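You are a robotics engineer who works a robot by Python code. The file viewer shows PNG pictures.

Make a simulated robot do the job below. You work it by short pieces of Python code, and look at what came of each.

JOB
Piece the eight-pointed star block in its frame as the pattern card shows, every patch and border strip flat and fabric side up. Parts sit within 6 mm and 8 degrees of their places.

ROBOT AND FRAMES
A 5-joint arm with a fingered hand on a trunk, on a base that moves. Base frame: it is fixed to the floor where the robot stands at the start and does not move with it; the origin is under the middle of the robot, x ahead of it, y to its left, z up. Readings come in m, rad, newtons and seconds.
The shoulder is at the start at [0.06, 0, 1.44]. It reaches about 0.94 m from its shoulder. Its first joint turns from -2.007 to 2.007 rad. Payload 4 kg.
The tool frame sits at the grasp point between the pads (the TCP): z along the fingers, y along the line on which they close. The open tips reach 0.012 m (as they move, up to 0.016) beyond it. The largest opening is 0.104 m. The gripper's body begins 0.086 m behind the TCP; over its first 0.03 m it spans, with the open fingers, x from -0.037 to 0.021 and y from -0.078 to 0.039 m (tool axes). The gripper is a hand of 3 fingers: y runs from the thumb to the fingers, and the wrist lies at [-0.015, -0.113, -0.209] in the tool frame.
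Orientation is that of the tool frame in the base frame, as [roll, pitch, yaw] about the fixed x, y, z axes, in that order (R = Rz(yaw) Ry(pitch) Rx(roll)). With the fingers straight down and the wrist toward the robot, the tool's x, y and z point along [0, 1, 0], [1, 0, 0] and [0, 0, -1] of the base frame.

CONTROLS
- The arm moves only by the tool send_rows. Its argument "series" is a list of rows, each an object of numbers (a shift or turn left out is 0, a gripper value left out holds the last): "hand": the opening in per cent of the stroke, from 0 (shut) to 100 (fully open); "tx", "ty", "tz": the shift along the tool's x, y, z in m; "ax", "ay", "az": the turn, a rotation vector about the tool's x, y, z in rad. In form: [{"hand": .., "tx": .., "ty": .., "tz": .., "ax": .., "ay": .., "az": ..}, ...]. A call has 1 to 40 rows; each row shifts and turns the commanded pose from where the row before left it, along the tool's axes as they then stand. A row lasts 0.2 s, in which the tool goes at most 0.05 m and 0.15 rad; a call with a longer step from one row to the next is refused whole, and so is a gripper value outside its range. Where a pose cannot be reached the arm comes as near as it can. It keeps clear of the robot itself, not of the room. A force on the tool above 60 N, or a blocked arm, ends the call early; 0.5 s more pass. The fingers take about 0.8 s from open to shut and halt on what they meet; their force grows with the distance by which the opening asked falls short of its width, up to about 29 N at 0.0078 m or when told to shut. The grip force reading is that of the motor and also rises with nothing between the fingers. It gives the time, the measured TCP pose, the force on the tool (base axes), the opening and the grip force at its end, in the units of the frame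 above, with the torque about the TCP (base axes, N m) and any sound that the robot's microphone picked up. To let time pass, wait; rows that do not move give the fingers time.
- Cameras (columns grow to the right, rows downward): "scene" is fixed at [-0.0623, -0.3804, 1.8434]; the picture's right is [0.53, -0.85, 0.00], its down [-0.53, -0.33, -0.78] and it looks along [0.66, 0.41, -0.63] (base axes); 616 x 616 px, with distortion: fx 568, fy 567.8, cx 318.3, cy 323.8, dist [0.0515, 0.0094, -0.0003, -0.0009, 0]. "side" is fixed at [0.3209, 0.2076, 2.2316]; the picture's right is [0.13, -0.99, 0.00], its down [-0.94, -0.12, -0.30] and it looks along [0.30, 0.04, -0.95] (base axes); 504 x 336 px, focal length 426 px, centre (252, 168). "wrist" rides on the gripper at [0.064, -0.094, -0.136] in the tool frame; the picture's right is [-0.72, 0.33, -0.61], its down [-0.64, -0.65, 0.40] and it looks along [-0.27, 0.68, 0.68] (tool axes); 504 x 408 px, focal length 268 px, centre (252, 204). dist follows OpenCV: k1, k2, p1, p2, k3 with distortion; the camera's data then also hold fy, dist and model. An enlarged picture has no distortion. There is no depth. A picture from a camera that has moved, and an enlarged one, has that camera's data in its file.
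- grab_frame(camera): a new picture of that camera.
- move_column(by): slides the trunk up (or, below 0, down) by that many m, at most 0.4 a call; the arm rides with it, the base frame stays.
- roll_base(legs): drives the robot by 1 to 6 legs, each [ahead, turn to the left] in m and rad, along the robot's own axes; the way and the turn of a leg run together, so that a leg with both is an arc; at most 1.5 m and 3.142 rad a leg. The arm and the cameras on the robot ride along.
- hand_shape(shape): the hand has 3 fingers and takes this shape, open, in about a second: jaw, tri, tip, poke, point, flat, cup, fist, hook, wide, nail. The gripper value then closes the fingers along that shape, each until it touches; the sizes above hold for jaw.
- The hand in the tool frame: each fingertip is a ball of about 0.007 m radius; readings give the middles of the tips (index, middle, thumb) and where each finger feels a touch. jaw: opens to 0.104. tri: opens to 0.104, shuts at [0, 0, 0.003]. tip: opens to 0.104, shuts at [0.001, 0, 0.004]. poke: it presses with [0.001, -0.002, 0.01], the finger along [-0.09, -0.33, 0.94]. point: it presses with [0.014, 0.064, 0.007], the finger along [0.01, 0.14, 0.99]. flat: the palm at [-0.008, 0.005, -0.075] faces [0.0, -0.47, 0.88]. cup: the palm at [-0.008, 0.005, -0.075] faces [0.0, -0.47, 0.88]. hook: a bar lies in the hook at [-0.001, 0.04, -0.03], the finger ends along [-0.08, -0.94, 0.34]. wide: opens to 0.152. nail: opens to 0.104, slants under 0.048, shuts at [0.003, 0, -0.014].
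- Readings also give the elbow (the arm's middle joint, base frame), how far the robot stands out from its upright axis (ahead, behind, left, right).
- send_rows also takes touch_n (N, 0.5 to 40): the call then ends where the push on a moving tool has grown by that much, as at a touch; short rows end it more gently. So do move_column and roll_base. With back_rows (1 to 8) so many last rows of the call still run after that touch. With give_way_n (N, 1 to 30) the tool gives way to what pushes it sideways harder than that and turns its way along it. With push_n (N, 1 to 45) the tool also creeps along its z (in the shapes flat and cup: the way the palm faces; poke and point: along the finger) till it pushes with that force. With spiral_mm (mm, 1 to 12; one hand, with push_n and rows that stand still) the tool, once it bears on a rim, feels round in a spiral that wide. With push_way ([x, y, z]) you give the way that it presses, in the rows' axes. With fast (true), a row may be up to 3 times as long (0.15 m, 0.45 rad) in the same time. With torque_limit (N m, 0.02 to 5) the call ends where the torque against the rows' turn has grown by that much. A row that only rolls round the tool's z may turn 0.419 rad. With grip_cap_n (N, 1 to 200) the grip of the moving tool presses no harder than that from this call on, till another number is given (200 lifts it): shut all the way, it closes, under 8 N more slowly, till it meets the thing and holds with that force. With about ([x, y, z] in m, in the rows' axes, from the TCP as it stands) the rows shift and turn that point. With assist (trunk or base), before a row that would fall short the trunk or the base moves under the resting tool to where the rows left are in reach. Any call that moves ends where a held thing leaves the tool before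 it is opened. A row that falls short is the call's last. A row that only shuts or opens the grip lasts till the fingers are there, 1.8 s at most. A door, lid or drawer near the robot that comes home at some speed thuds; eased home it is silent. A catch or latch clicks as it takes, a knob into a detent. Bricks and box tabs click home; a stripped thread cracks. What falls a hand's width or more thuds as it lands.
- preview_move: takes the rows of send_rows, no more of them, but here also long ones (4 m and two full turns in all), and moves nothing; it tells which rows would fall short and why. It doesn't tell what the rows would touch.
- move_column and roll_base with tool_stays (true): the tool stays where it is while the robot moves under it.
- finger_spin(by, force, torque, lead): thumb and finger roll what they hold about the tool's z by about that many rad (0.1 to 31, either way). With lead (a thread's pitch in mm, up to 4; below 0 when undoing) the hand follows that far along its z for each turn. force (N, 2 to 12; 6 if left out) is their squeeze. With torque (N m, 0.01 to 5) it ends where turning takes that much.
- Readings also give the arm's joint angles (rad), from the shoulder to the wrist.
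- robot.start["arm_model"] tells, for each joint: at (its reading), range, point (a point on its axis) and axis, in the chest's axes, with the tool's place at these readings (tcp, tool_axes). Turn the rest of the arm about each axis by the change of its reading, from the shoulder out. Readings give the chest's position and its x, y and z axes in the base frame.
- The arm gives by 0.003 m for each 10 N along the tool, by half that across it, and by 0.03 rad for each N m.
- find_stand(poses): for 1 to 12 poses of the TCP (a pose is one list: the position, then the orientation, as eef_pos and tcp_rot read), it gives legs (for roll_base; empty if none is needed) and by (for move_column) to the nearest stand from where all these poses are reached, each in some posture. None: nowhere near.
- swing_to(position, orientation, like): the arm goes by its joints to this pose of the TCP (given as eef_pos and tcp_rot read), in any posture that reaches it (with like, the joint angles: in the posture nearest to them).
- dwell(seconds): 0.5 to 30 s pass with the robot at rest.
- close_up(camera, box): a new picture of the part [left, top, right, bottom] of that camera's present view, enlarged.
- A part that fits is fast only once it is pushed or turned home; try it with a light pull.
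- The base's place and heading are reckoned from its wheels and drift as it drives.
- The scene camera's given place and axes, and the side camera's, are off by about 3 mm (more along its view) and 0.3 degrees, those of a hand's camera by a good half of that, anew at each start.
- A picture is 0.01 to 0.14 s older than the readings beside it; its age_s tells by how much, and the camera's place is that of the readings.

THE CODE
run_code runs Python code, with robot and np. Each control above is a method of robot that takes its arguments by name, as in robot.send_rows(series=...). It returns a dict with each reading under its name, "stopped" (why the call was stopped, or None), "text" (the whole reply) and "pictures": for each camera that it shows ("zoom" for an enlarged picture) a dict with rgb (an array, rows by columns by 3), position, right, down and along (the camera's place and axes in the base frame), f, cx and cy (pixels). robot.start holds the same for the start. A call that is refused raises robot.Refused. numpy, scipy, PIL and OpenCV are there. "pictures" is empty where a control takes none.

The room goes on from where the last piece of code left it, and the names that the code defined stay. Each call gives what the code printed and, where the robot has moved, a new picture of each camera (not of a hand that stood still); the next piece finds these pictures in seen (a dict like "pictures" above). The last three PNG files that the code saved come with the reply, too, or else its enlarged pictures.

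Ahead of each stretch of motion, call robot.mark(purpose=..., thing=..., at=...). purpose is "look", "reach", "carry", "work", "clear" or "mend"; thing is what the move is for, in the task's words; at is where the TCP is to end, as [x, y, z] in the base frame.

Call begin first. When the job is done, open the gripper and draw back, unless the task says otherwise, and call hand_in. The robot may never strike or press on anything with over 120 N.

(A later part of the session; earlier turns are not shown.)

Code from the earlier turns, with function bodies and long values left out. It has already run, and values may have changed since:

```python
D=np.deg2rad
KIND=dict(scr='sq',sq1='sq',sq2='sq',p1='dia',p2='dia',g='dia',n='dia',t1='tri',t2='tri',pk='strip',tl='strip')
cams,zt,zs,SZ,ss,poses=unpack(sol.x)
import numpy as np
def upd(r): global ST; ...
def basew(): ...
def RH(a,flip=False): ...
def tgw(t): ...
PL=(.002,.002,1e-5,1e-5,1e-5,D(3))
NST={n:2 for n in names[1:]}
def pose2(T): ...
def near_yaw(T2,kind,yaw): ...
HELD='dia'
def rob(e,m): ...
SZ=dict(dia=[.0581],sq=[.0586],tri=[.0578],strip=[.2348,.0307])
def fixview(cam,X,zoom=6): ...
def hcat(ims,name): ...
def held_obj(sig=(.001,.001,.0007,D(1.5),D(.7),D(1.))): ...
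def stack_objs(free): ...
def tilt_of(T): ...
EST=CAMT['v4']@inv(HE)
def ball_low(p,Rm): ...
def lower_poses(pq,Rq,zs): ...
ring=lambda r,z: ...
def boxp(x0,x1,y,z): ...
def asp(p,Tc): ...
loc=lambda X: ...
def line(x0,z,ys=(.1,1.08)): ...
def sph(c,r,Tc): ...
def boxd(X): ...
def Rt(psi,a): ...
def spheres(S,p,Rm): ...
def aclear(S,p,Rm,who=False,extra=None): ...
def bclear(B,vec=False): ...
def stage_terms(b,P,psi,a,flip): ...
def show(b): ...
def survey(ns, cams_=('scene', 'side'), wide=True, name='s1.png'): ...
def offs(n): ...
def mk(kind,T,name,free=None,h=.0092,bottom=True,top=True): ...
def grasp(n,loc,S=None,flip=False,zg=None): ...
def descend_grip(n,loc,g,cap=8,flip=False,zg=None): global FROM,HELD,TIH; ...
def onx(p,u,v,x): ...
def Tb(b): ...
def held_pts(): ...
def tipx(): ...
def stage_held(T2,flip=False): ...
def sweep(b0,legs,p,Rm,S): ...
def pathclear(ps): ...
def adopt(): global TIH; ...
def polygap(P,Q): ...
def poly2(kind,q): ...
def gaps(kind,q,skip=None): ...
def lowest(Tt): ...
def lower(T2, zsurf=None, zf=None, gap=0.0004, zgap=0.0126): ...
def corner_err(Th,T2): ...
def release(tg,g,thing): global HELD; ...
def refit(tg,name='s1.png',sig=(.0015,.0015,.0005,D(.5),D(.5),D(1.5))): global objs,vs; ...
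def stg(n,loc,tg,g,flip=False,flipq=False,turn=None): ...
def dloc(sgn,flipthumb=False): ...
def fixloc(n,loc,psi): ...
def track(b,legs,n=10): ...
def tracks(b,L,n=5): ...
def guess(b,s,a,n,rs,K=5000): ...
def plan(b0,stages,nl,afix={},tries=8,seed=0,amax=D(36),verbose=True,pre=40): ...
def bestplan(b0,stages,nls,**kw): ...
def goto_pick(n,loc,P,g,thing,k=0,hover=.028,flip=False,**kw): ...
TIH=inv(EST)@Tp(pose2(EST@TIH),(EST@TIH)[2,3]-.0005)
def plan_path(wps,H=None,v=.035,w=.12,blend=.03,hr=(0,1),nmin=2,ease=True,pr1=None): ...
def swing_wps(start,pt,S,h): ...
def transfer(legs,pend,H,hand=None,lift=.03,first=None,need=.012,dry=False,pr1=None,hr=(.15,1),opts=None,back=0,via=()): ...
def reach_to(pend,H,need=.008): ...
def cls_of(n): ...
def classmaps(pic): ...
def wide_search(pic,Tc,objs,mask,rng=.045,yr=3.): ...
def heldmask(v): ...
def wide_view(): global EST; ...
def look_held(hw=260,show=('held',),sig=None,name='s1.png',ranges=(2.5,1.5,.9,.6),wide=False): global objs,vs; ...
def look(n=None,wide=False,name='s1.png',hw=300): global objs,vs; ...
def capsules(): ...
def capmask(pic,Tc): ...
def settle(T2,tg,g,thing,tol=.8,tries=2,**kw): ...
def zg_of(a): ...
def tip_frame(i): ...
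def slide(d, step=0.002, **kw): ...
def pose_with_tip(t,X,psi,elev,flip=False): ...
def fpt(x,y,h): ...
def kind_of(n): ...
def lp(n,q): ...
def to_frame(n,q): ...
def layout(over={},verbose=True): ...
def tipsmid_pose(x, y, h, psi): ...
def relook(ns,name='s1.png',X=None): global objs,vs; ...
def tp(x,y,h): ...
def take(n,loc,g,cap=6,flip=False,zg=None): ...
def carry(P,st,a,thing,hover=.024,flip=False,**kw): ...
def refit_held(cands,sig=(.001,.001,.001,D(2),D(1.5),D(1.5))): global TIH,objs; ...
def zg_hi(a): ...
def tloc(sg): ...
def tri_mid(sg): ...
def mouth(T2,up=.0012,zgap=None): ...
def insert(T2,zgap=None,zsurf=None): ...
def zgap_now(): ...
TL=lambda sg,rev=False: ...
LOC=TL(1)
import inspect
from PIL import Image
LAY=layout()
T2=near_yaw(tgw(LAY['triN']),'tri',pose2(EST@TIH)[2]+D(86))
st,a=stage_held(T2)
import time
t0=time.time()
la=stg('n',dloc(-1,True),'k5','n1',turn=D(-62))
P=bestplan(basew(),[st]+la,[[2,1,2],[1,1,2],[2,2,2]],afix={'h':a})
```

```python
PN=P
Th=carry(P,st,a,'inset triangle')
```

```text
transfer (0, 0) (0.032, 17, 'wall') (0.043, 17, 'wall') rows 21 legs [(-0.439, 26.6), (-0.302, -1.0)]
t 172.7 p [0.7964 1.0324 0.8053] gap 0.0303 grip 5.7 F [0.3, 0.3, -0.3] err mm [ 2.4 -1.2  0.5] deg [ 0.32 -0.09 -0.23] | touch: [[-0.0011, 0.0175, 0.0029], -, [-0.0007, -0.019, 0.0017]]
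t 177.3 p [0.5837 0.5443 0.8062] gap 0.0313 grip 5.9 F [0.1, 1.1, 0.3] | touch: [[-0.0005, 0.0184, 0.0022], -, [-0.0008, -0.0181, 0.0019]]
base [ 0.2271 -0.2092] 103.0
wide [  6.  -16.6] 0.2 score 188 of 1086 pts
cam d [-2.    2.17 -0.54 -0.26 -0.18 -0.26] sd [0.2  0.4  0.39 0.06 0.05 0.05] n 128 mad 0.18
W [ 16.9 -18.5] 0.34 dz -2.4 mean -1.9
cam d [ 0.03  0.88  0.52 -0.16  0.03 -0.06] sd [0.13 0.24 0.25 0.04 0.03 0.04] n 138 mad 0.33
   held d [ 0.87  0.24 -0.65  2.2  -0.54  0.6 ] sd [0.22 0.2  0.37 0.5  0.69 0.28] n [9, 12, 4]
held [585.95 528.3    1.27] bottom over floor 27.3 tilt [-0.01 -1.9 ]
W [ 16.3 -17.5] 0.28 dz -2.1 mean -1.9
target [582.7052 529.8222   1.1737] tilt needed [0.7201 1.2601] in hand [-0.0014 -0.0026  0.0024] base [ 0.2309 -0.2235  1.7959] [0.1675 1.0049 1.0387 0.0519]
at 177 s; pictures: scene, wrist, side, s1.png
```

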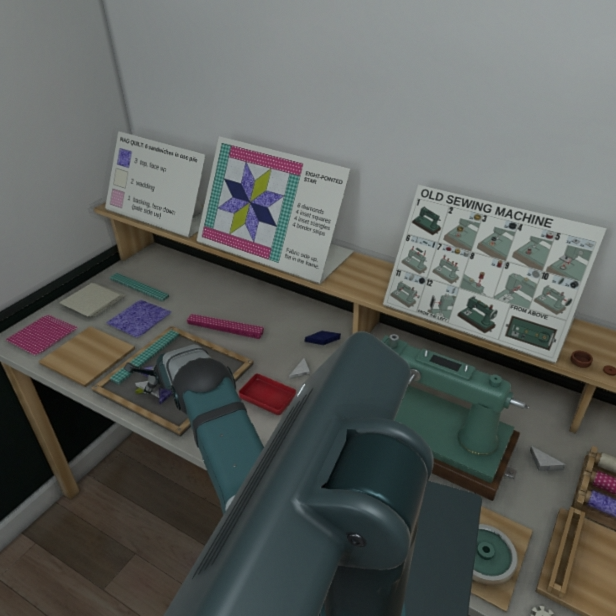

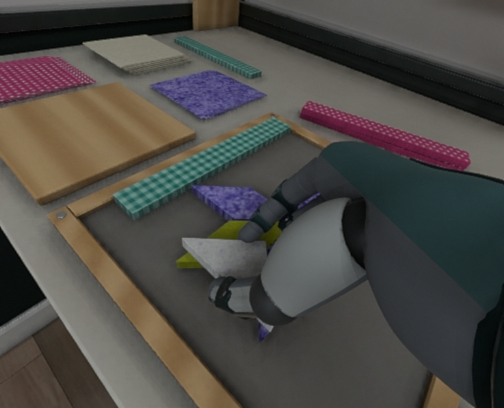

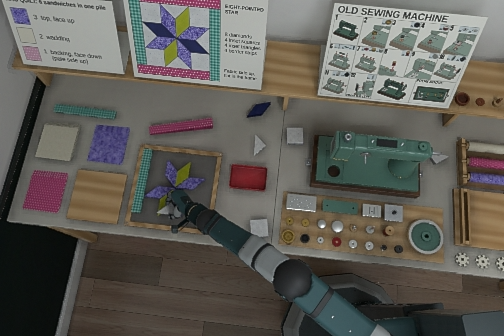

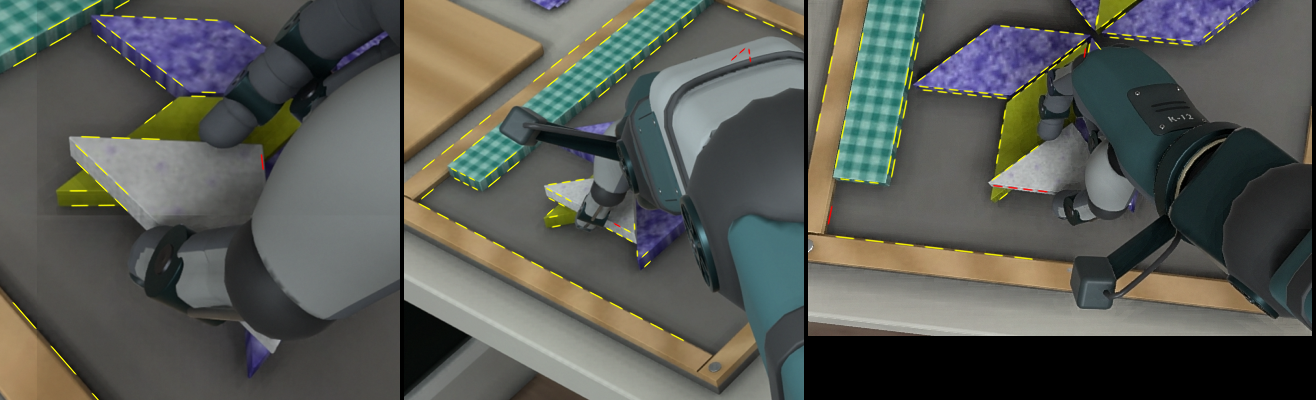

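```python
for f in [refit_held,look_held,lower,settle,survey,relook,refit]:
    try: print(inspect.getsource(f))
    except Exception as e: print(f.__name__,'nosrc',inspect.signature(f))
Th=look_held(sig=(.001,.001,.0008,D(1.5),D(1),D(1.2)))
```

```text
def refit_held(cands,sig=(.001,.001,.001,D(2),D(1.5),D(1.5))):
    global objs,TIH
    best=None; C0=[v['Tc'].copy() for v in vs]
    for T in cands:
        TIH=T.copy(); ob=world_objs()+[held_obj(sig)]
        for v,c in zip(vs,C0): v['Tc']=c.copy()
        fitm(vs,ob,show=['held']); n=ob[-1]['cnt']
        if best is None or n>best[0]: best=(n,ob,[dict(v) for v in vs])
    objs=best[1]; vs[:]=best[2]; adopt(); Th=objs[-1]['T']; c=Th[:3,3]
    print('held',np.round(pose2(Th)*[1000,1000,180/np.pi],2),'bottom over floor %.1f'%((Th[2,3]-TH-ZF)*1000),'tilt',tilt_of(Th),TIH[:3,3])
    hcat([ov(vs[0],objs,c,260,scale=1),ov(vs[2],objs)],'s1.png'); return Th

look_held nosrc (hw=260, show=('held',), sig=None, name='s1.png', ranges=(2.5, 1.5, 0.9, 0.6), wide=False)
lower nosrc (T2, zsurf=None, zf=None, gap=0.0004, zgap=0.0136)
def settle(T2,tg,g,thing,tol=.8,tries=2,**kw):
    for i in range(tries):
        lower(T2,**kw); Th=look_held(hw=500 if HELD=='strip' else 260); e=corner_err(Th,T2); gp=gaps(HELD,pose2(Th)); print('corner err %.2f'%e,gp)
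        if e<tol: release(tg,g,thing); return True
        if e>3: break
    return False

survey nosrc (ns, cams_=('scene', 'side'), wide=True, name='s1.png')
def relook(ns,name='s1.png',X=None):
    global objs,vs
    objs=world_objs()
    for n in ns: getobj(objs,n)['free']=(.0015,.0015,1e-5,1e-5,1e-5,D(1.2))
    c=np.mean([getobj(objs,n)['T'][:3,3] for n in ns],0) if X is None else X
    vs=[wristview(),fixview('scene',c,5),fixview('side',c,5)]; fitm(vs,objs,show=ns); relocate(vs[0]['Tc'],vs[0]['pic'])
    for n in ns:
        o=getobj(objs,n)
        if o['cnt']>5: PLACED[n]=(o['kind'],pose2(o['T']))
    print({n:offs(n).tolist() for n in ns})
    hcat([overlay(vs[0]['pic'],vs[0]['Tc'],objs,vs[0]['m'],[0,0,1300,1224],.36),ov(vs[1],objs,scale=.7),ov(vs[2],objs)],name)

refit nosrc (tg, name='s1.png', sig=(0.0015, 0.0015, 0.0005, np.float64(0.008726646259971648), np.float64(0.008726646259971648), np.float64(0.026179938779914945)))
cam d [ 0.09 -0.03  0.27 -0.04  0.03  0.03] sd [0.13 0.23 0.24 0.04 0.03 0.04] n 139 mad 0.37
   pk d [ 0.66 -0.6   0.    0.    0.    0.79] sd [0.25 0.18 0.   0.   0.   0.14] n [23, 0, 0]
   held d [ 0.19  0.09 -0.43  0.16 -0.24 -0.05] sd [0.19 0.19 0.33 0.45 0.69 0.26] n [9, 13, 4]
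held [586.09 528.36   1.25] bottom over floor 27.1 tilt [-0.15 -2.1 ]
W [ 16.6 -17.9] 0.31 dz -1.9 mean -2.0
at 177 s; pictures: s1.png
```

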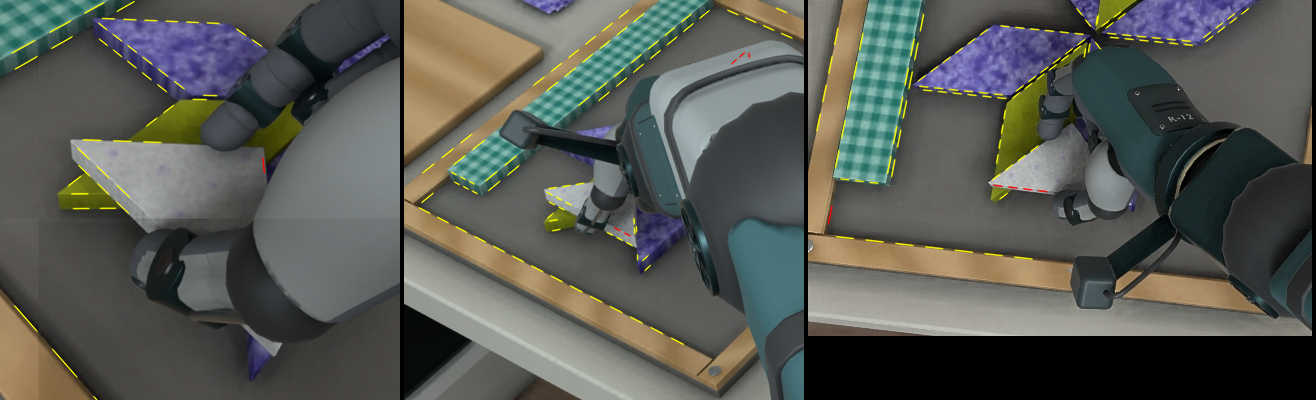

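```python
Th=mouth(T2)
```

```text
tilt [0.7  1.23] tile ends 1.8 mm up
t 178.5 p [0.585  0.531  0.7906] gap 0.0313 grip 5.7 F [-0.2, 0.0, 0.4] err mm [-0.2  0.3 -0.1] deg [ 0.59 -0.16  0.03] | touch: [[-0.0005, 0.0183, 0.0029], -, [-0.0015, -0.0173, 0.0025]]
cam d [-0.5   0.51 -0.55 -0.05 -0.11  0.05] sd [0.11 0.19 0.22 0.04 0.03 0.03] n 145 mad 0.33
   pk d [ 0.38 -0.64  0.    0.    0.    0.72] sd [0.25 0.18 0.   0.   0.   0.14] n [22, 0, 0]
   held d [ 0.36 -0.07 -0.59  1.16 -0.57  0.61] sd [0.2  0.18 0.35 0.47 0.69 0.25] n [9, 12, 4]
held [582.81 530.38   1.87] bottom over floor 10.7 tilt [ 1.04 -2.01]
W [ 16.6 -17.2] 0.32 dz -1.6 mean -1.9
corner err 0.90 {'k4': 0.64, 'k3': 0.58} lowest corner over tops -0.5 TCP over tops 14.5
at 179 s; pictures: scene, wrist, side, s1.png
```

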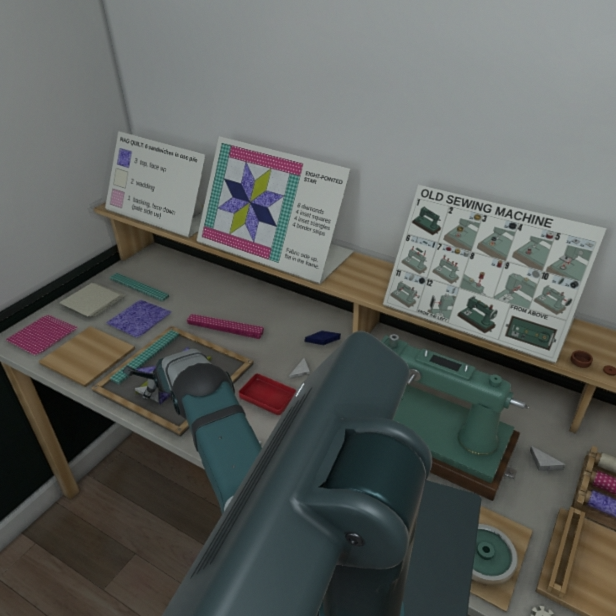

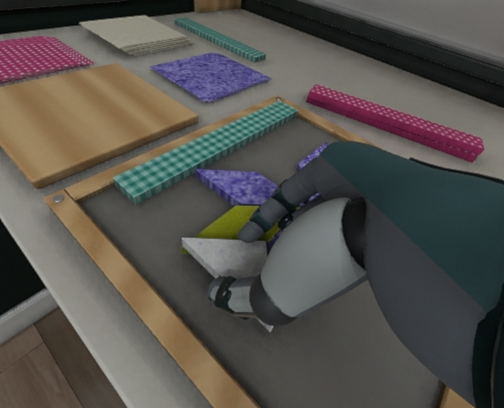

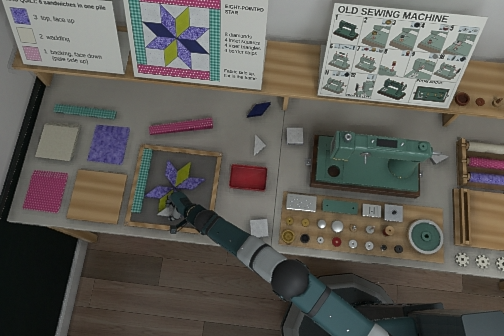

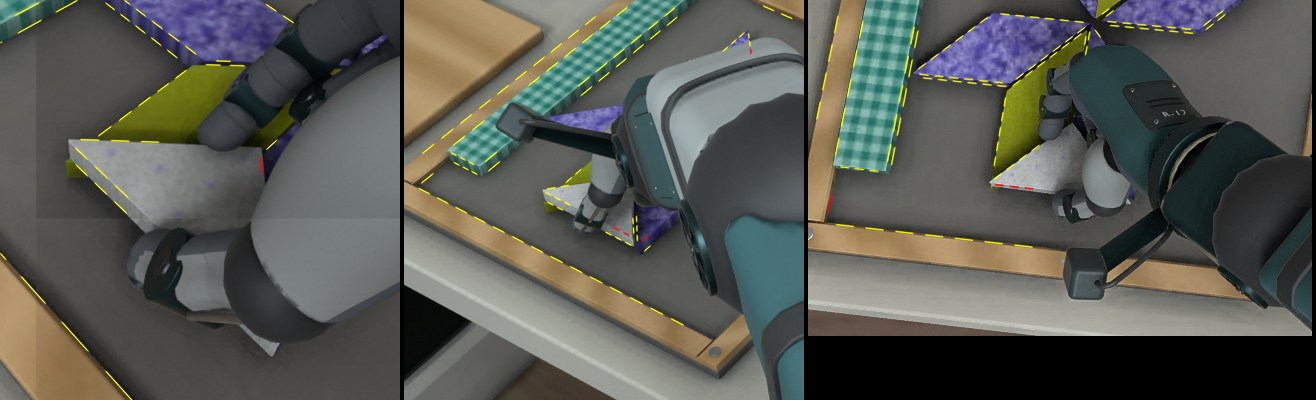

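```python
Th=insert(T2)
gp=gaps(HELD,pose2(Th))
if min(gp.values())>0.3:
    release('triN',.041,'inset triangle')
```

```text
tilt [1.28 2.3 ] tile ends 9.9 mm up
t 179.4 p [0.587  0.5307 0.7892] gap 0.0299 grip 6.1 F [0.0, -0.1, -0.4] err mm [ 2.1  0.1 -0.2] deg [ 0.49 -0.17  0.  ] | touch: [[-0.0007, 0.016, 0.0029], -, [-0.0029, -0.0175, 0.003]]
cam d [-0.76  0.25  0.19  0.04 -0.07 -0.04] sd [0.12 0.2  0.22 0.04 0.03 0.04] n 155 mad 0.34
   pk d [ 0.44 -0.57  0.    0.    0.    0.75] sd [0.24 0.18 0.   0.   0.   0.14] n [25, 0, 0]
   held d [-0.09 -0.52 -0.48  0.23 -1.1   1.48] sd [0.2  0.19 0.36 0.47 0.69 0.25] n [8, 12, 3]
held [582.63 529.63   2.66] bottom over floor 9.7 tilt [ 1.31 -1.98]
W [ 15.4 -17.2] 0.29 dz -1.2 mean -2.0
corner err 1.27 {'k4': -0.23, 'k3': 1.02} lowest corner over tops -1.5 TCP over tops 13.9
at 179 s; pictures: scene, wrist, side, s1.png
```

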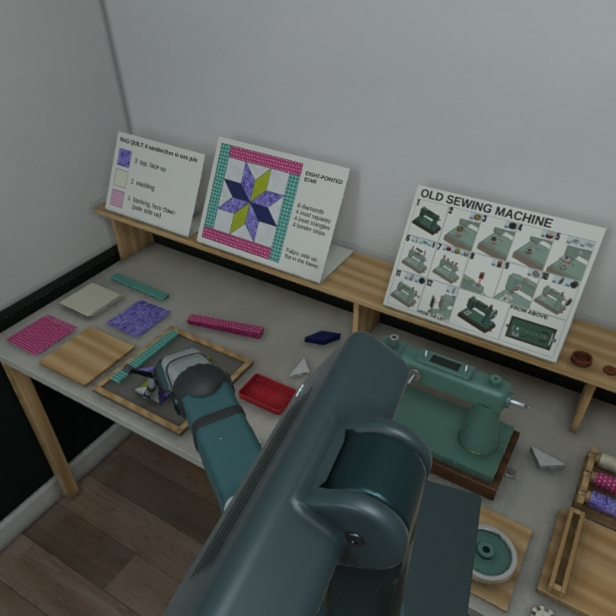

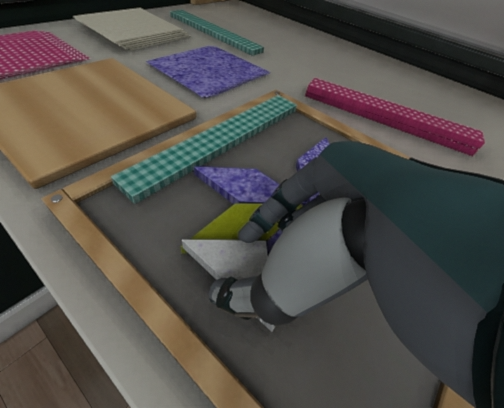

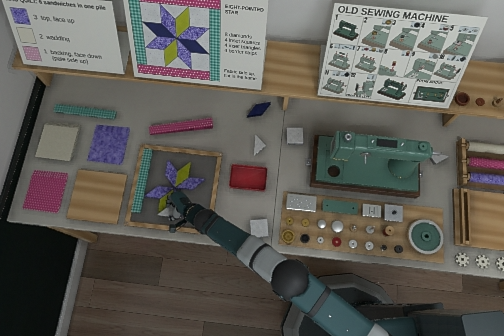

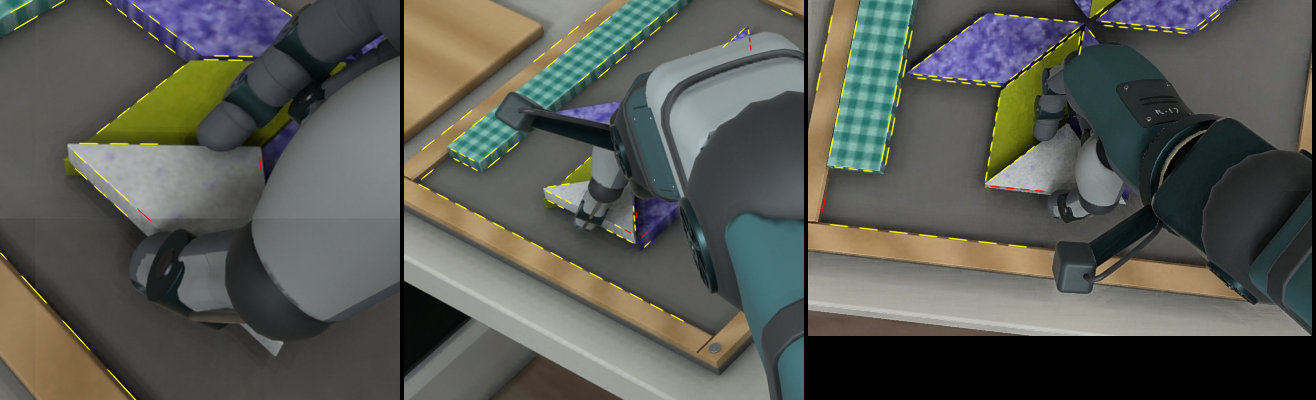

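```python
q=pose2(Th)
for d in [(-.0005,.0006),(-.0007,.0007),(-.0009,.0007),(-.0007,.0009)]:
    print(d,gaps('tri',q+np.r_[d,0]))
```

```text
(-0.0005, 0.0006) {'k4': 0.54, 'k3': 0.91}
(-0.0007, 0.0007) {'k4': 0.75, 'k3': 0.98}
(-0.0009, 0.0007) {'k4': 0.9, 'k3': 1.11}
(-0.0007, 0.0009) {'k4': 0.89, 'k3': 0.83}
at 179 s; pictures: none, as the robot has not moved
```

```python
slide([-.0007,.0007])
Th=look_held(sig=(.001,.001,.0008,D(1.5),D(1),D(1.2)))
gp=gaps(HELD,pose2(Th)); print(gp)
if min(gp.values())>0.2:
    release('triN',.041,'inset triangle')
```

```text
t 180.1 p [0.5828 0.5307 0.7891] gap 0.0306 grip 5.5 F [0.9, 0.5, -0.6] err mm [-1.1 -0.9 -0.5] deg [ 0.51 -0.06 -0.09] | touch: [[-0.0006, 0.0183, 0.0032], -, [-0.002, -0.0178, 0.0017]]
cam d [-0.85 -0.14 -0.3   0.01 -0.05 -0.06] sd [0.1  0.19 0.22 0.04 0.03 0.03] n 155 mad 0.36
   pk d [ 0.45 -0.67  0.    0.    0.    0.75] sd [0.24 0.17 0.   0.   0.   0.14] n [24, 0, 0]
   held d [ 0.17  0.11  0.21  0.33 -0.21 -0.64] sd [0.2  0.18 0.36 0.5  0.72 0.27] n [7, 14, 4]
held [581.38 530.3    2.07] bottom over floor 9.7 tilt [ 1.22 -2.43]
W [ 16.5 -16.8] 0.3 dz -1.4 mean -1.9
{'k4': 1.5, 'k3': 1.57}
t 181.0 p [0.584  0.5312 0.7893] gap 0.0381 grip 0.0 F [0.0, 0.1, 1.0] err mm [ 0.7 -0.2 -0.2] deg [ 0.49 -0.01 -0.01]
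tips [-0.0003, 0.026, 0.0037] [0.0003, -0.028, 0.0033]
cam d [ 0.24  0.01 -0.04  0.01 -0.02  0.02] sd [0.13 0.17 0.24 0.04 0.03 0.04] n 163 mad 0.30
   triN d [-0.57 -0.87 -0.4   0.91  0.09 -1.74] sd [0.12 0.17 0.26 0.28 0.37 0.17] n [12, 15, 5]
   pk d [ 0.41 -0.49  0.    0.    0.    0.75] sd [0.24 0.19 0.   0.   0.   0.14] n [23, 0, 0]
W [ 16.8 -16.9] 0.32 dz -1.6 mean -1.9
triN off [-3.75 -1.37 -0.74] z -0.4 tilt [ 0.08 -0.91] {'k4': 2.07, 'k3': 1.62}
at 181 s; pictures: scene, wrist, side, s1.png
```

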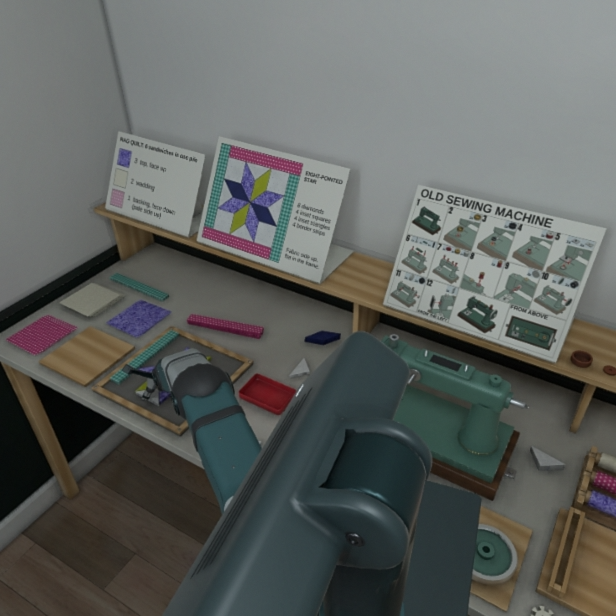

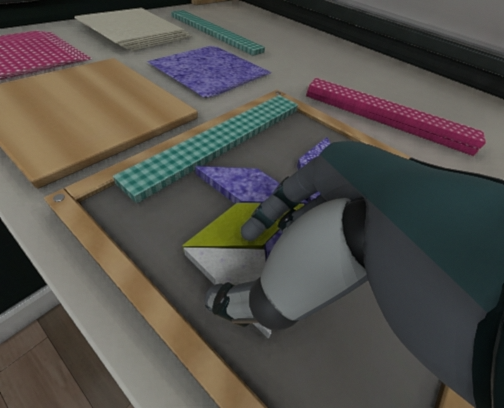

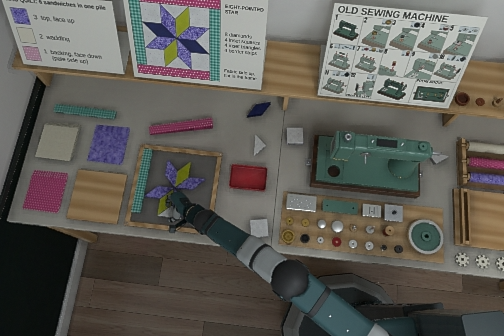

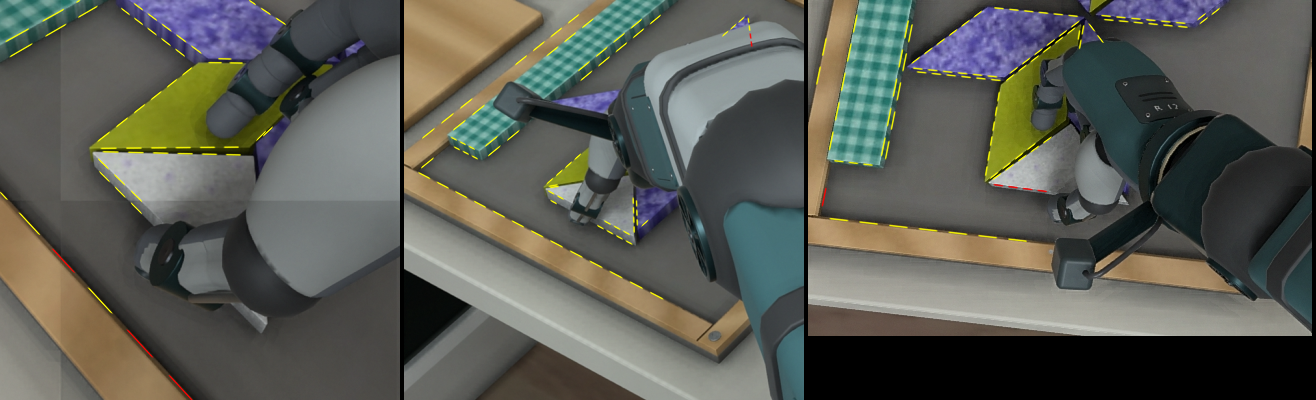

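```python
print(basew(),HELD,NST,poses['n'])
t0=time.time()
la=stg('n',dloc(-1,True),'k5','n1',turn=D(-62))
lb=stg('n',dloc(-1,True),'k1','n2',turn=D(-62))
P5=bestplan(basew(),la,[[1,2],[2,2]])
print(time.time()-t0)
P1=bestplan(basew(),lb,[[1,2],[2,2]],amax=D(40))
print(time.time()-t0)
Image.fromarray(seen['side']['rgb']).save('s.png')
```

```text
[ 0.2315 -0.2226  1.7966] None {'sq1': 2, 'sq2': 2, 'p1': 0, 'p2': 0, 'g': 0, 'n': 2, 't1': 1, 't2': 2, 'pk': 2, 'tl': 1, 'tmp': 0} [ 1.0139  0.275  -0.8589]
[1, 2] cost 2.31 a {'n1': -31} [(0.09, -63)] -> (0.26 -0.14 h40) al29 r0.66 | [(-0.13, 67), (0.98, -36)] -> (0.24 0.70 h71) al-33 r0.34
[2, 2] cost 2.41 a {'n1': -36} [(0.1, -13), (0.02, -44)] -> (0.23 -0.10 h46) al25 r0.66 | [(-0.07, 62), (0.92, -41)] -> (0.25 0.73 h67) al-36 r0.33
10.073678731918335
[1, 2] cost 2.49 a {'n2': -29} [(0.08, -72)] -> (0.26 -0.15 h31) al30 r0.66 | [(-0.14, 77), (1.07, -46)] -> (0.30 0.77 h62) al-31 r0.29
[2, 2] cost 2.60 a {'n2': -29} [(0.04, -37), (0.04, -32)] -> (0.26 -0.15 h33) al30 r0.66 | [(-0.14, 74), (1.08, -45)] -> (0.30 0.77 h62) al-31 r0.29
17.762136459350586
at 181 s; pictures: s.png
```

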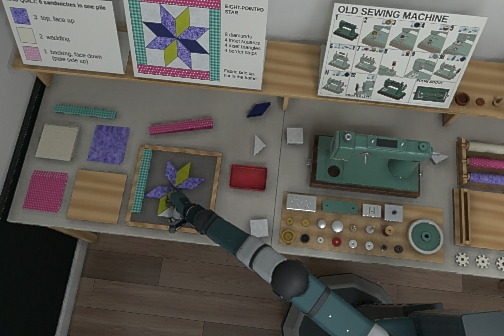

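```python
print(SZ); print(PL if not callable(PL) else 'fn'); print(KIND)
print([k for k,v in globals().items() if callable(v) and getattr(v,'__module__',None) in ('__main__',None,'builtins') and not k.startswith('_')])
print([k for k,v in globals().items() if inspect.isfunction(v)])
```

```text
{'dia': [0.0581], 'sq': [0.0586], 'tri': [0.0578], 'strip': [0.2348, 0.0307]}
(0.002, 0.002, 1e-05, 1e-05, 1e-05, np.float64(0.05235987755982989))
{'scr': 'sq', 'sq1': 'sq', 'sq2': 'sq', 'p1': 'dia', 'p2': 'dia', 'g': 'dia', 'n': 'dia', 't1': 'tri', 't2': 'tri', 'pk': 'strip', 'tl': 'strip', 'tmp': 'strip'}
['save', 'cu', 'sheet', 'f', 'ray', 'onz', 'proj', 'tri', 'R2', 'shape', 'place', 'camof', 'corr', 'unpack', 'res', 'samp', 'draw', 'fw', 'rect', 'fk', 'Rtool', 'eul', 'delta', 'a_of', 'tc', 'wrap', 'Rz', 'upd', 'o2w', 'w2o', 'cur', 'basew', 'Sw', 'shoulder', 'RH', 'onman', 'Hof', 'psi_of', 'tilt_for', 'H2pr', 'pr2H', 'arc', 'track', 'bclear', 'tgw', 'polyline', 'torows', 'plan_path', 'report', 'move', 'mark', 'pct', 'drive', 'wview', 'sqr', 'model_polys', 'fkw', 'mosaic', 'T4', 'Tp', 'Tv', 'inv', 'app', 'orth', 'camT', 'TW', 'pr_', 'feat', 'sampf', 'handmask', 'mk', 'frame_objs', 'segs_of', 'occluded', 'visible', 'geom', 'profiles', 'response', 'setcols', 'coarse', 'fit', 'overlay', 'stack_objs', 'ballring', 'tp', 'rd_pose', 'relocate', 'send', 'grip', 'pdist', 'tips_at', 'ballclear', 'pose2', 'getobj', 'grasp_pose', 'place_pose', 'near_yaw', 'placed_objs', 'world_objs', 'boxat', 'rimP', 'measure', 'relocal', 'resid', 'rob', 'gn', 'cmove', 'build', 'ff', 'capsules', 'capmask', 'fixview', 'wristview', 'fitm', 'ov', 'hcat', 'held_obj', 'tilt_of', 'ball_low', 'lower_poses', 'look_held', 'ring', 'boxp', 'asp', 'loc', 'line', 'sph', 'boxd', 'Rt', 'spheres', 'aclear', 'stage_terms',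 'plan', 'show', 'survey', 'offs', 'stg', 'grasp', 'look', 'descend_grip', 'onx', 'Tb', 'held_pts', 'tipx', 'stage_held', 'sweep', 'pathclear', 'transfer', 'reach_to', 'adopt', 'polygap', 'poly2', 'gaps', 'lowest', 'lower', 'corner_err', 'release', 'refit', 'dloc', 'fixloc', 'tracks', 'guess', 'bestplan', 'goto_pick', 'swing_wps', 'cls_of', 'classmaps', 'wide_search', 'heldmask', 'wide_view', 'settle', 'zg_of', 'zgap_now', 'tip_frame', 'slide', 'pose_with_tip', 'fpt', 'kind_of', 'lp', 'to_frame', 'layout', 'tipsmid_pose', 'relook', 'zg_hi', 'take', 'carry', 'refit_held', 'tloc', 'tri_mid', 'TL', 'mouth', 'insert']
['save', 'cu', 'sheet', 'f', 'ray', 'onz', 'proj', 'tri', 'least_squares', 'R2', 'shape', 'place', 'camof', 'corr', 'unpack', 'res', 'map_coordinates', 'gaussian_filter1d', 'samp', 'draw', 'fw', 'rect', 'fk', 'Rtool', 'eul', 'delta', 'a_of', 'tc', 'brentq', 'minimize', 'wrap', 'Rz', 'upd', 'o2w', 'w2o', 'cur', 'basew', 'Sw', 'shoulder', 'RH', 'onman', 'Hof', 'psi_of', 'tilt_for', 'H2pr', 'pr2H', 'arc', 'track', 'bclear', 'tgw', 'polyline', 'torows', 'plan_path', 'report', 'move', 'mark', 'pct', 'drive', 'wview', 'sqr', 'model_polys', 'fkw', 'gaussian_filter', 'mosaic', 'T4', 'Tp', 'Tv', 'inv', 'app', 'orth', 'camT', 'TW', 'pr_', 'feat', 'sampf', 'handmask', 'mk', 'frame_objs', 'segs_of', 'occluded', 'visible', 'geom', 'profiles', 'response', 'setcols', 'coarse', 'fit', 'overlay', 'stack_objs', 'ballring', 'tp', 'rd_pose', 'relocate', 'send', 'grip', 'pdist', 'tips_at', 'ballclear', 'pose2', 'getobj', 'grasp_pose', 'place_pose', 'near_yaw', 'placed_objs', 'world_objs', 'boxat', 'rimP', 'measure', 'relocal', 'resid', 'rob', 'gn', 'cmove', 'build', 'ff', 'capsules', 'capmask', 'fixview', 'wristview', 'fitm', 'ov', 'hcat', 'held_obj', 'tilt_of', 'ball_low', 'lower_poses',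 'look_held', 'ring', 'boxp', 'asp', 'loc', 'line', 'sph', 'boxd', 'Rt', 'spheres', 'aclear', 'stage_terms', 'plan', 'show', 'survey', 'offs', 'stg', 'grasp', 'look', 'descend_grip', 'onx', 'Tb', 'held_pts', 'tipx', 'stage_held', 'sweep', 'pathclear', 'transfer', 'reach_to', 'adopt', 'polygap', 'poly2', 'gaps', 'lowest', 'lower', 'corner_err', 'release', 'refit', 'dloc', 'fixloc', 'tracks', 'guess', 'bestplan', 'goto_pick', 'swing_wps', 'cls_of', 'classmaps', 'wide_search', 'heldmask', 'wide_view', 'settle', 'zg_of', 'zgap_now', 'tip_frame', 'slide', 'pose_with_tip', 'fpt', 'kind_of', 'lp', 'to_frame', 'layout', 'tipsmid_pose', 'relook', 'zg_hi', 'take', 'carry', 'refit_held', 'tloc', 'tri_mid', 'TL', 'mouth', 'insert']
at 181 s; pictures: none, as the robot has not moved
```

```python
LOCN=dloc(-1,True)
goto_pick('n',LOCN,P5,.055,'navy diamond')
look('n',wide=True)
```

```text
transfer (0, 0) (0.272, 8, 'parts2') (0.019, 1, 'shelf') rows 19 legs [(0.087, -62.7)]
t 185.3 p [0.2064 0.6413 0.8113] gap 0.0543 grip 0.0 F [0.1, 0.0, 0.1] err mm [1.6 0.5 3.2] deg [ 0.39  0.26 -0.22]
t 188.6 p [1.0093 0.2839 0.8111] gap 0.0543 grip 0.0 F [-0.2, 0.0, -0.3]
base [ 0.2595 -0.1451] 40.9
wide [0. 0.] -0.0 score 21 of 107 pts
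cam d [ 0.82 -1.77 -0.62 -0.02  0.01 -0.09] sd [0.84 1.07 0.53 0.11 0.11 0.35] n 19 mad 0.10
   t1 d [-0.14  1.    0.    0.    0.    2.4 ] sd [1.99 1.58 0.   0.   0.   2.69] n [1]
cam d [ 0.08  0.12 -0.06  0.    0.   -0.02] sd [0.67 0.79 0.43 0.09 0.09 0.24] n 20 mad 0.06
   n d [ 0.01 -0.06  0.    0.    0.    0.07] sd [0.48 0.42 0.   0.   0.   0.27] n [16]
W [ 18.1 -18.8] 0.36 dz -1.2 mean -1.7
base [ 0.2609 -0.1468] 40.9 clear [0.108 0.923 0.924 0.15 ]
at 189 s; pictures: scene, wrist, side, s1.png
```

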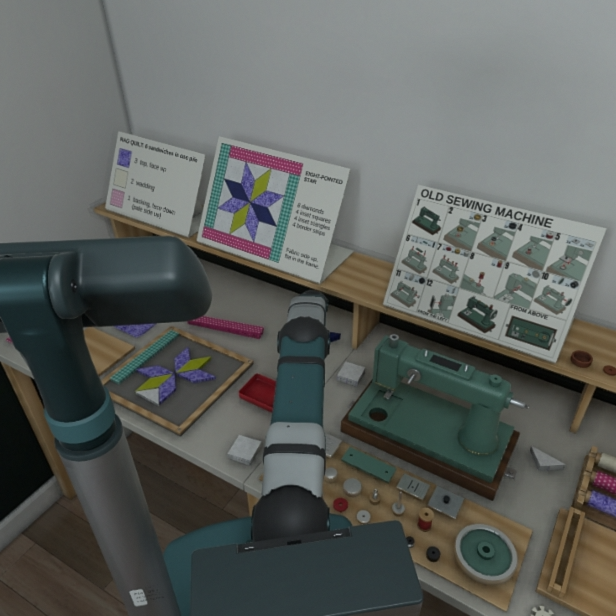

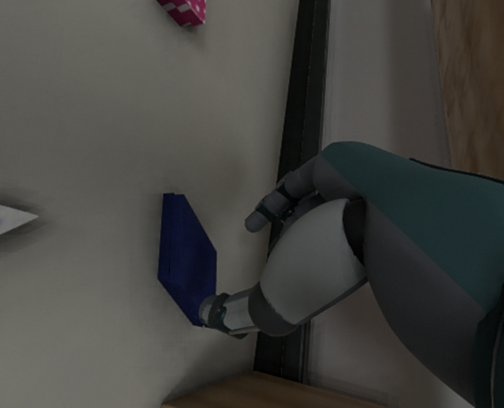

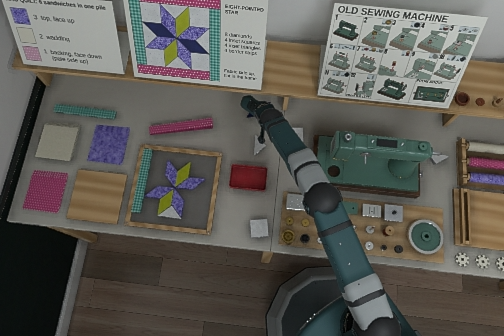

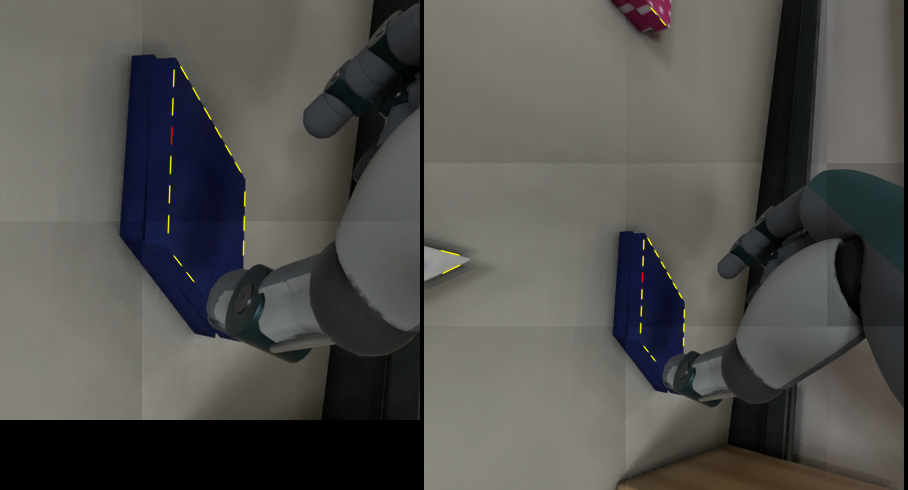

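```python
Th=take('n',LOCN,.055)
print(TIH[:3,3],NST)
```

```text
a -30.4 [[(7.0, 'n'), (113.3, 't1'), (149.0, 'pk')], [(7.6, 'n'), (83.4, 't1'), (84.9, 'sq2')]] (0.03, 1, 'shelf')
t 189.9 p [1.0121 0.2777 0.7804] gap 0.0543 grip 0.1 F [-0.2, -0.6, 0.5] err mm [-0.4  1.7 -0.2] deg [-0.03  0.22  0.14]
t 191.4 p [1.0121 0.2777 0.7806] gap 0.0355 grip 5.8 F [0.1, 0.5, -0.2] err mm [-0.3  1.4 -0. ] deg [-0.03  0.19  0.12] | touch: [[0.0008, 0.0201, 0.0042], -, [0.0001, -0.0206, 0.0031]]
tips [-0.0007, 0.025, 0.0044] [0.0001, -0.0274, 0.003]
cam d [-0.92  0.    0.39  0.01 -0.   -0.01] sd [0.66 0.82 0.53 0.1  0.1  0.25] n 33 mad 0.26
   n d [1.05 0.52 0.   0.   0.   0.51] sd [0.52 0.71 0.   0.   0.   0.5 ] n [9, 0, 1]
   t1 d [-0.66  0.82  0.    0.    0.   -1.72] sd [0.51 0.82 0.   0.   0.   0.8 ] n [4, 0, 0]
   held d [-0.53 -0.53  0.11  0.06  0.42 -0.02] sd [0.6  0.45 0.38 0.39 0.49 0.61] n [14, 5, 5]
held [1013.27  274.22  -49.17] bottom over floor 2.5 tilt [0.24 0.34]
W [ 18.3 -18.6] 0.37 dz -1.3 mean -1.5
[-0.0008 -0.001   0.0035] {'sq1': 2, 'sq2': 2, 'p1': 0, 'p2': 0, 'g': 0, 'n': 1, 't1': 1, 't2': 2, 'pk': 2, 'tl': 1, 'tmp': 0}
at 191 s; pictures: scene, wrist, side, s1.png
```

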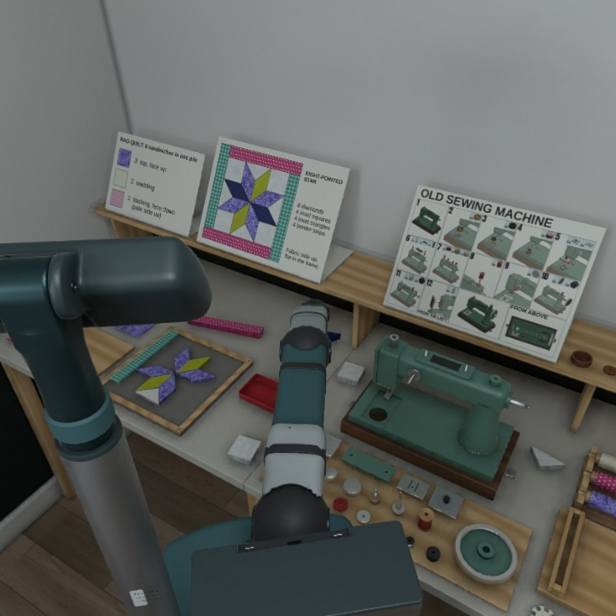

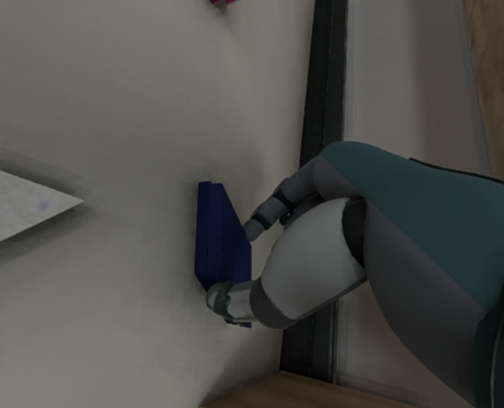

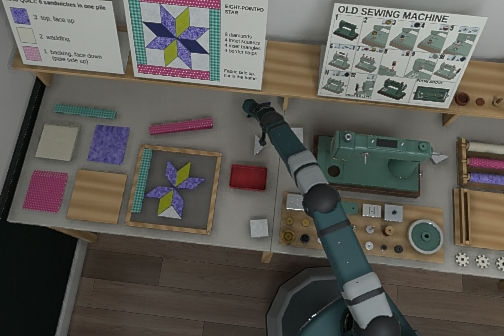

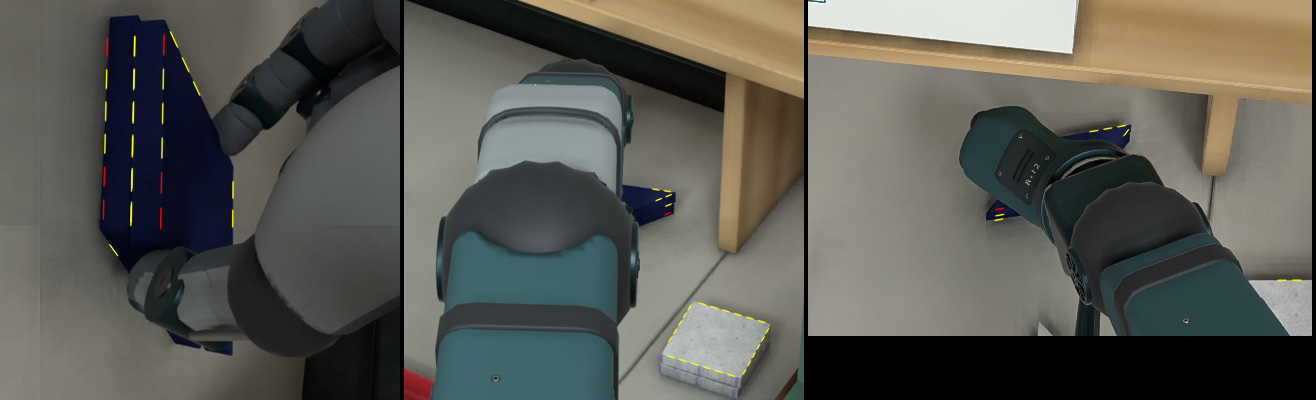

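```python
LAY=layout()
print({k:(np.round(np.array(v)[:2]*1000,1).tolist(),round(float(np.degrees(v[2])),1)) for k,v in LAY.items()})
T2=near_yaw(tgw(LAY['k5']),'dia',pose2(EST@TIH)[2]+D(-62)); print('T2',T2, np.degrees(T2[2]-pose2(EST@TIH)[2]), gaps('dia',T2))
st,a=stage_held(T2); print(st,np.degrees(a))
P=bestplan(basew(),[st],[[2],[3]],afix={'h':a})
transfer(P['legs'][0],st[0]+[0,0,.024],RH(a,False),lift=.04,dry=True)
```

```text
tightest [(('stN', 'triN'), -0.7), (('stN', 'rim'), -0.62), (('stN', 'rim'), -0.2), (('stN', 'triN'), 0.2), (('stF', 'rim'), 0.52), (('stR', 'rim'), 0.59), (('stF', 'rim'), 0.77)]
{'k1': ([21.5, 51.6], 67.3), 'k5': ([-21.7, -51.9], 247.0), 'sqFL': ([73.1, 71.8], 0.0), 'sqNL': ([-73.7, 72.3], 0.4), 'sqNR': ([-74.0, -72.8], 0.2), 'sqFR': ([74.0, -73.5], 0.4), 'triF': ([89.2, -0.9], 180.2), 'triL': ([-0.9, 87.9], 270.1), 'triR': ([-0.5, -89.1], 90.0), 'stF': ([119.5, -15.9], 90.1), 'stN': ([-120.6, 15.7], 269.9), 'stR': ([-15.5, -119.4], -0.1)}
T2 [ 0.6521  0.4802 -1.9541] -62.78919717280562 {'k4': 2.33, 'k0': 2.18, 'k2': 1.91, 'k7': 3.13, 'k6': 2.22}
(array([0.6531, 0.4826, 0.7808]), np.float64(0.010023613480668603), 'h', False) -30.4117617288231
[2] cost 1.74 a {'h': -30} [(-0.15, 66), (1.0, -36)] -> (0.24 0.70 h70) al-33 r0.33
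[3] cost 1.71 a {'h': -30} [(-0.08, 5), (0.0, 59), (0.91, -35)] -> (0.23 0.71 h70) al-33 r0.34
transfer None (-0.069, 2, 'head') (0.007, 16, 'rack') rows 25 legs [(-0.075, 5.4), (0.004, 59.5), (0.915, -34.8)]
Traceback (most recent call last):
  File "code99", line 7, in <module>
    transfer(P['legs'][0],st[0]+[0,0,.024],RH(a,False),lift=.04,dry=True)
    ~~~~~~~~^^^^^^^^^^^^^^^^^^^^^^^^^^^^^^^^^^^^^^^^^^^^^^^^^^^^^^^^^^^^^
Exception: no clear transfer
at 191 s; pictures: none, as the robot has not moved
```

```python
import dis,linecache
print(transfer.__code__.co_filename, transfer.__code__.co_firstlineno, transfer.__doc__)
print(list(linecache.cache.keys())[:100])
def dsum(f):
    c=f.__code__
    out=[];ln=None
    for i in dis.get_instructions(c):
        if i.opname in('RESUME','CACHE','PUSH_NULL','COPY_FREE_VARS','MAKE_CELL','POP_TOP','TO_BOOL','NOT_TAKEN'): continue
        l=i.positions.lineno
        if l!=ln: out.append('\n%s:'%l); ln=l
        op=i.opname
        ar=i.argrepr.replace(' + NULL','').replace('NULL + ','').replace(' + NULL|self','')
        if op.startswith('LOAD_'): out.append(('.' if op=='LOAD_ATTR' else '')+ar)
        elif op.startswith('STORE_'): out.append('=>'+ar)
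        elif op=='BINARY_OP' or op=='COMPARE_OP': out.append(ar)
        elif op.startswith('CALL'): out.append('call%s'%i.arg)
        else: out.append(op.lower()+(str(i.arg) if i.arg is not None and 'JUMP' not in op and 'FOR' not in op else ''))
    print(' '.join(out))
dsum(transfer)
```

```text
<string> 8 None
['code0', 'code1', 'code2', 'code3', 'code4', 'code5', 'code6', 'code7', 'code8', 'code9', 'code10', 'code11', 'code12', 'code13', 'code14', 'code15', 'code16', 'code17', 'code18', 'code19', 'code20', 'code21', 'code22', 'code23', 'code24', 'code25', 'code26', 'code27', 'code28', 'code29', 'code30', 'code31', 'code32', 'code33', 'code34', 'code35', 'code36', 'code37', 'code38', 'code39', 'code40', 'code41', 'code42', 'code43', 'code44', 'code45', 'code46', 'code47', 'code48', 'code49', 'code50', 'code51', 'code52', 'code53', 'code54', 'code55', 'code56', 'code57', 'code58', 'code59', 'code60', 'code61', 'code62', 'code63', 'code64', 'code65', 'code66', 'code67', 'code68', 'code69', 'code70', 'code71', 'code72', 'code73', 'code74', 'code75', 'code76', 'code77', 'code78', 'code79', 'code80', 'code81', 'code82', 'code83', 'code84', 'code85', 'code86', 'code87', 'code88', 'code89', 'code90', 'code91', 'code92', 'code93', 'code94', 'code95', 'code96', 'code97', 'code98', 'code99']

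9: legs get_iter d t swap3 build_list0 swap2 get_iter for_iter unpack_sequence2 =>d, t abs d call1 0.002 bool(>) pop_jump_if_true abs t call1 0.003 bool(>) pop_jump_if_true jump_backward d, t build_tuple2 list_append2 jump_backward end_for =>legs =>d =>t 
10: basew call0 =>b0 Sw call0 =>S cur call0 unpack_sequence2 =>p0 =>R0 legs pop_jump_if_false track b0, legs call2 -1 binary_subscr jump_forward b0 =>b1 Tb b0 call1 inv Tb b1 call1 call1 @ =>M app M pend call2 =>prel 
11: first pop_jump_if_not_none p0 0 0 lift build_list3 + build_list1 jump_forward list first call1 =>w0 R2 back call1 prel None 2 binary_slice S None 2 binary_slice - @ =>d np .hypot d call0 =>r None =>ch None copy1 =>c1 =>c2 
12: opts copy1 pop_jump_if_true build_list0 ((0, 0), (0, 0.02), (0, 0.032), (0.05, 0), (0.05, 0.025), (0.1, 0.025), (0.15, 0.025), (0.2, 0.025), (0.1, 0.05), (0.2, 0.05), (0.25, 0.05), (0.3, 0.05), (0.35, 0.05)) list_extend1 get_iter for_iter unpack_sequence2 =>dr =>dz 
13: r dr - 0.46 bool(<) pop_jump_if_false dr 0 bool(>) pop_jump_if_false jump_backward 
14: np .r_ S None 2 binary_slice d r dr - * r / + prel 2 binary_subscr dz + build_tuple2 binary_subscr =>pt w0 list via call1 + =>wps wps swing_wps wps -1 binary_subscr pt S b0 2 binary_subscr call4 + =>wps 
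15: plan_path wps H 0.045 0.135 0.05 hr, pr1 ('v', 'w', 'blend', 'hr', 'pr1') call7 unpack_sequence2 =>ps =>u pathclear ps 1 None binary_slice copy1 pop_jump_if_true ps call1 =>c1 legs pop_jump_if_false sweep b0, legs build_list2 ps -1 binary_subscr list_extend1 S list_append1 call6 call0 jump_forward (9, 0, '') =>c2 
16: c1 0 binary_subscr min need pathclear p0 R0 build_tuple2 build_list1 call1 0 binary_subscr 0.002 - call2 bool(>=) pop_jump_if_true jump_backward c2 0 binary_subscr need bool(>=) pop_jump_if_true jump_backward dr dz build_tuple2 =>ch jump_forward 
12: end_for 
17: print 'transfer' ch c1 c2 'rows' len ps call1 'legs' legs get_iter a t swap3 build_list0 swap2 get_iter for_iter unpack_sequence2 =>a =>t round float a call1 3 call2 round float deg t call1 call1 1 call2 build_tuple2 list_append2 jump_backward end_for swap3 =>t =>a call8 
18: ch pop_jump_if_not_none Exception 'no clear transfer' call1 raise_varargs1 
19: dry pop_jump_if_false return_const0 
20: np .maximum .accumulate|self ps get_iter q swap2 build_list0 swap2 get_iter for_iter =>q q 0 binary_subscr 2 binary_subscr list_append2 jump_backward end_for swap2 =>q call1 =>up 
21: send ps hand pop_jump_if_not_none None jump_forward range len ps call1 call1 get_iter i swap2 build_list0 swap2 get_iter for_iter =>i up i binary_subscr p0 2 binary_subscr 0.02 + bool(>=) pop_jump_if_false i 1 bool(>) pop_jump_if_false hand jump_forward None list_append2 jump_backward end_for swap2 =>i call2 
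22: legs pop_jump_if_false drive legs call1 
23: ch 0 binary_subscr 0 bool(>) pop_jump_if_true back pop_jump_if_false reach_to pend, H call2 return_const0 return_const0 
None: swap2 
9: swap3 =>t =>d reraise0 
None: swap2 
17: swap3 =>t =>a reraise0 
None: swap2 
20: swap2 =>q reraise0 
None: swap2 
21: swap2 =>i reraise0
at 191 s; pictures: none, as the robot has not moved
```

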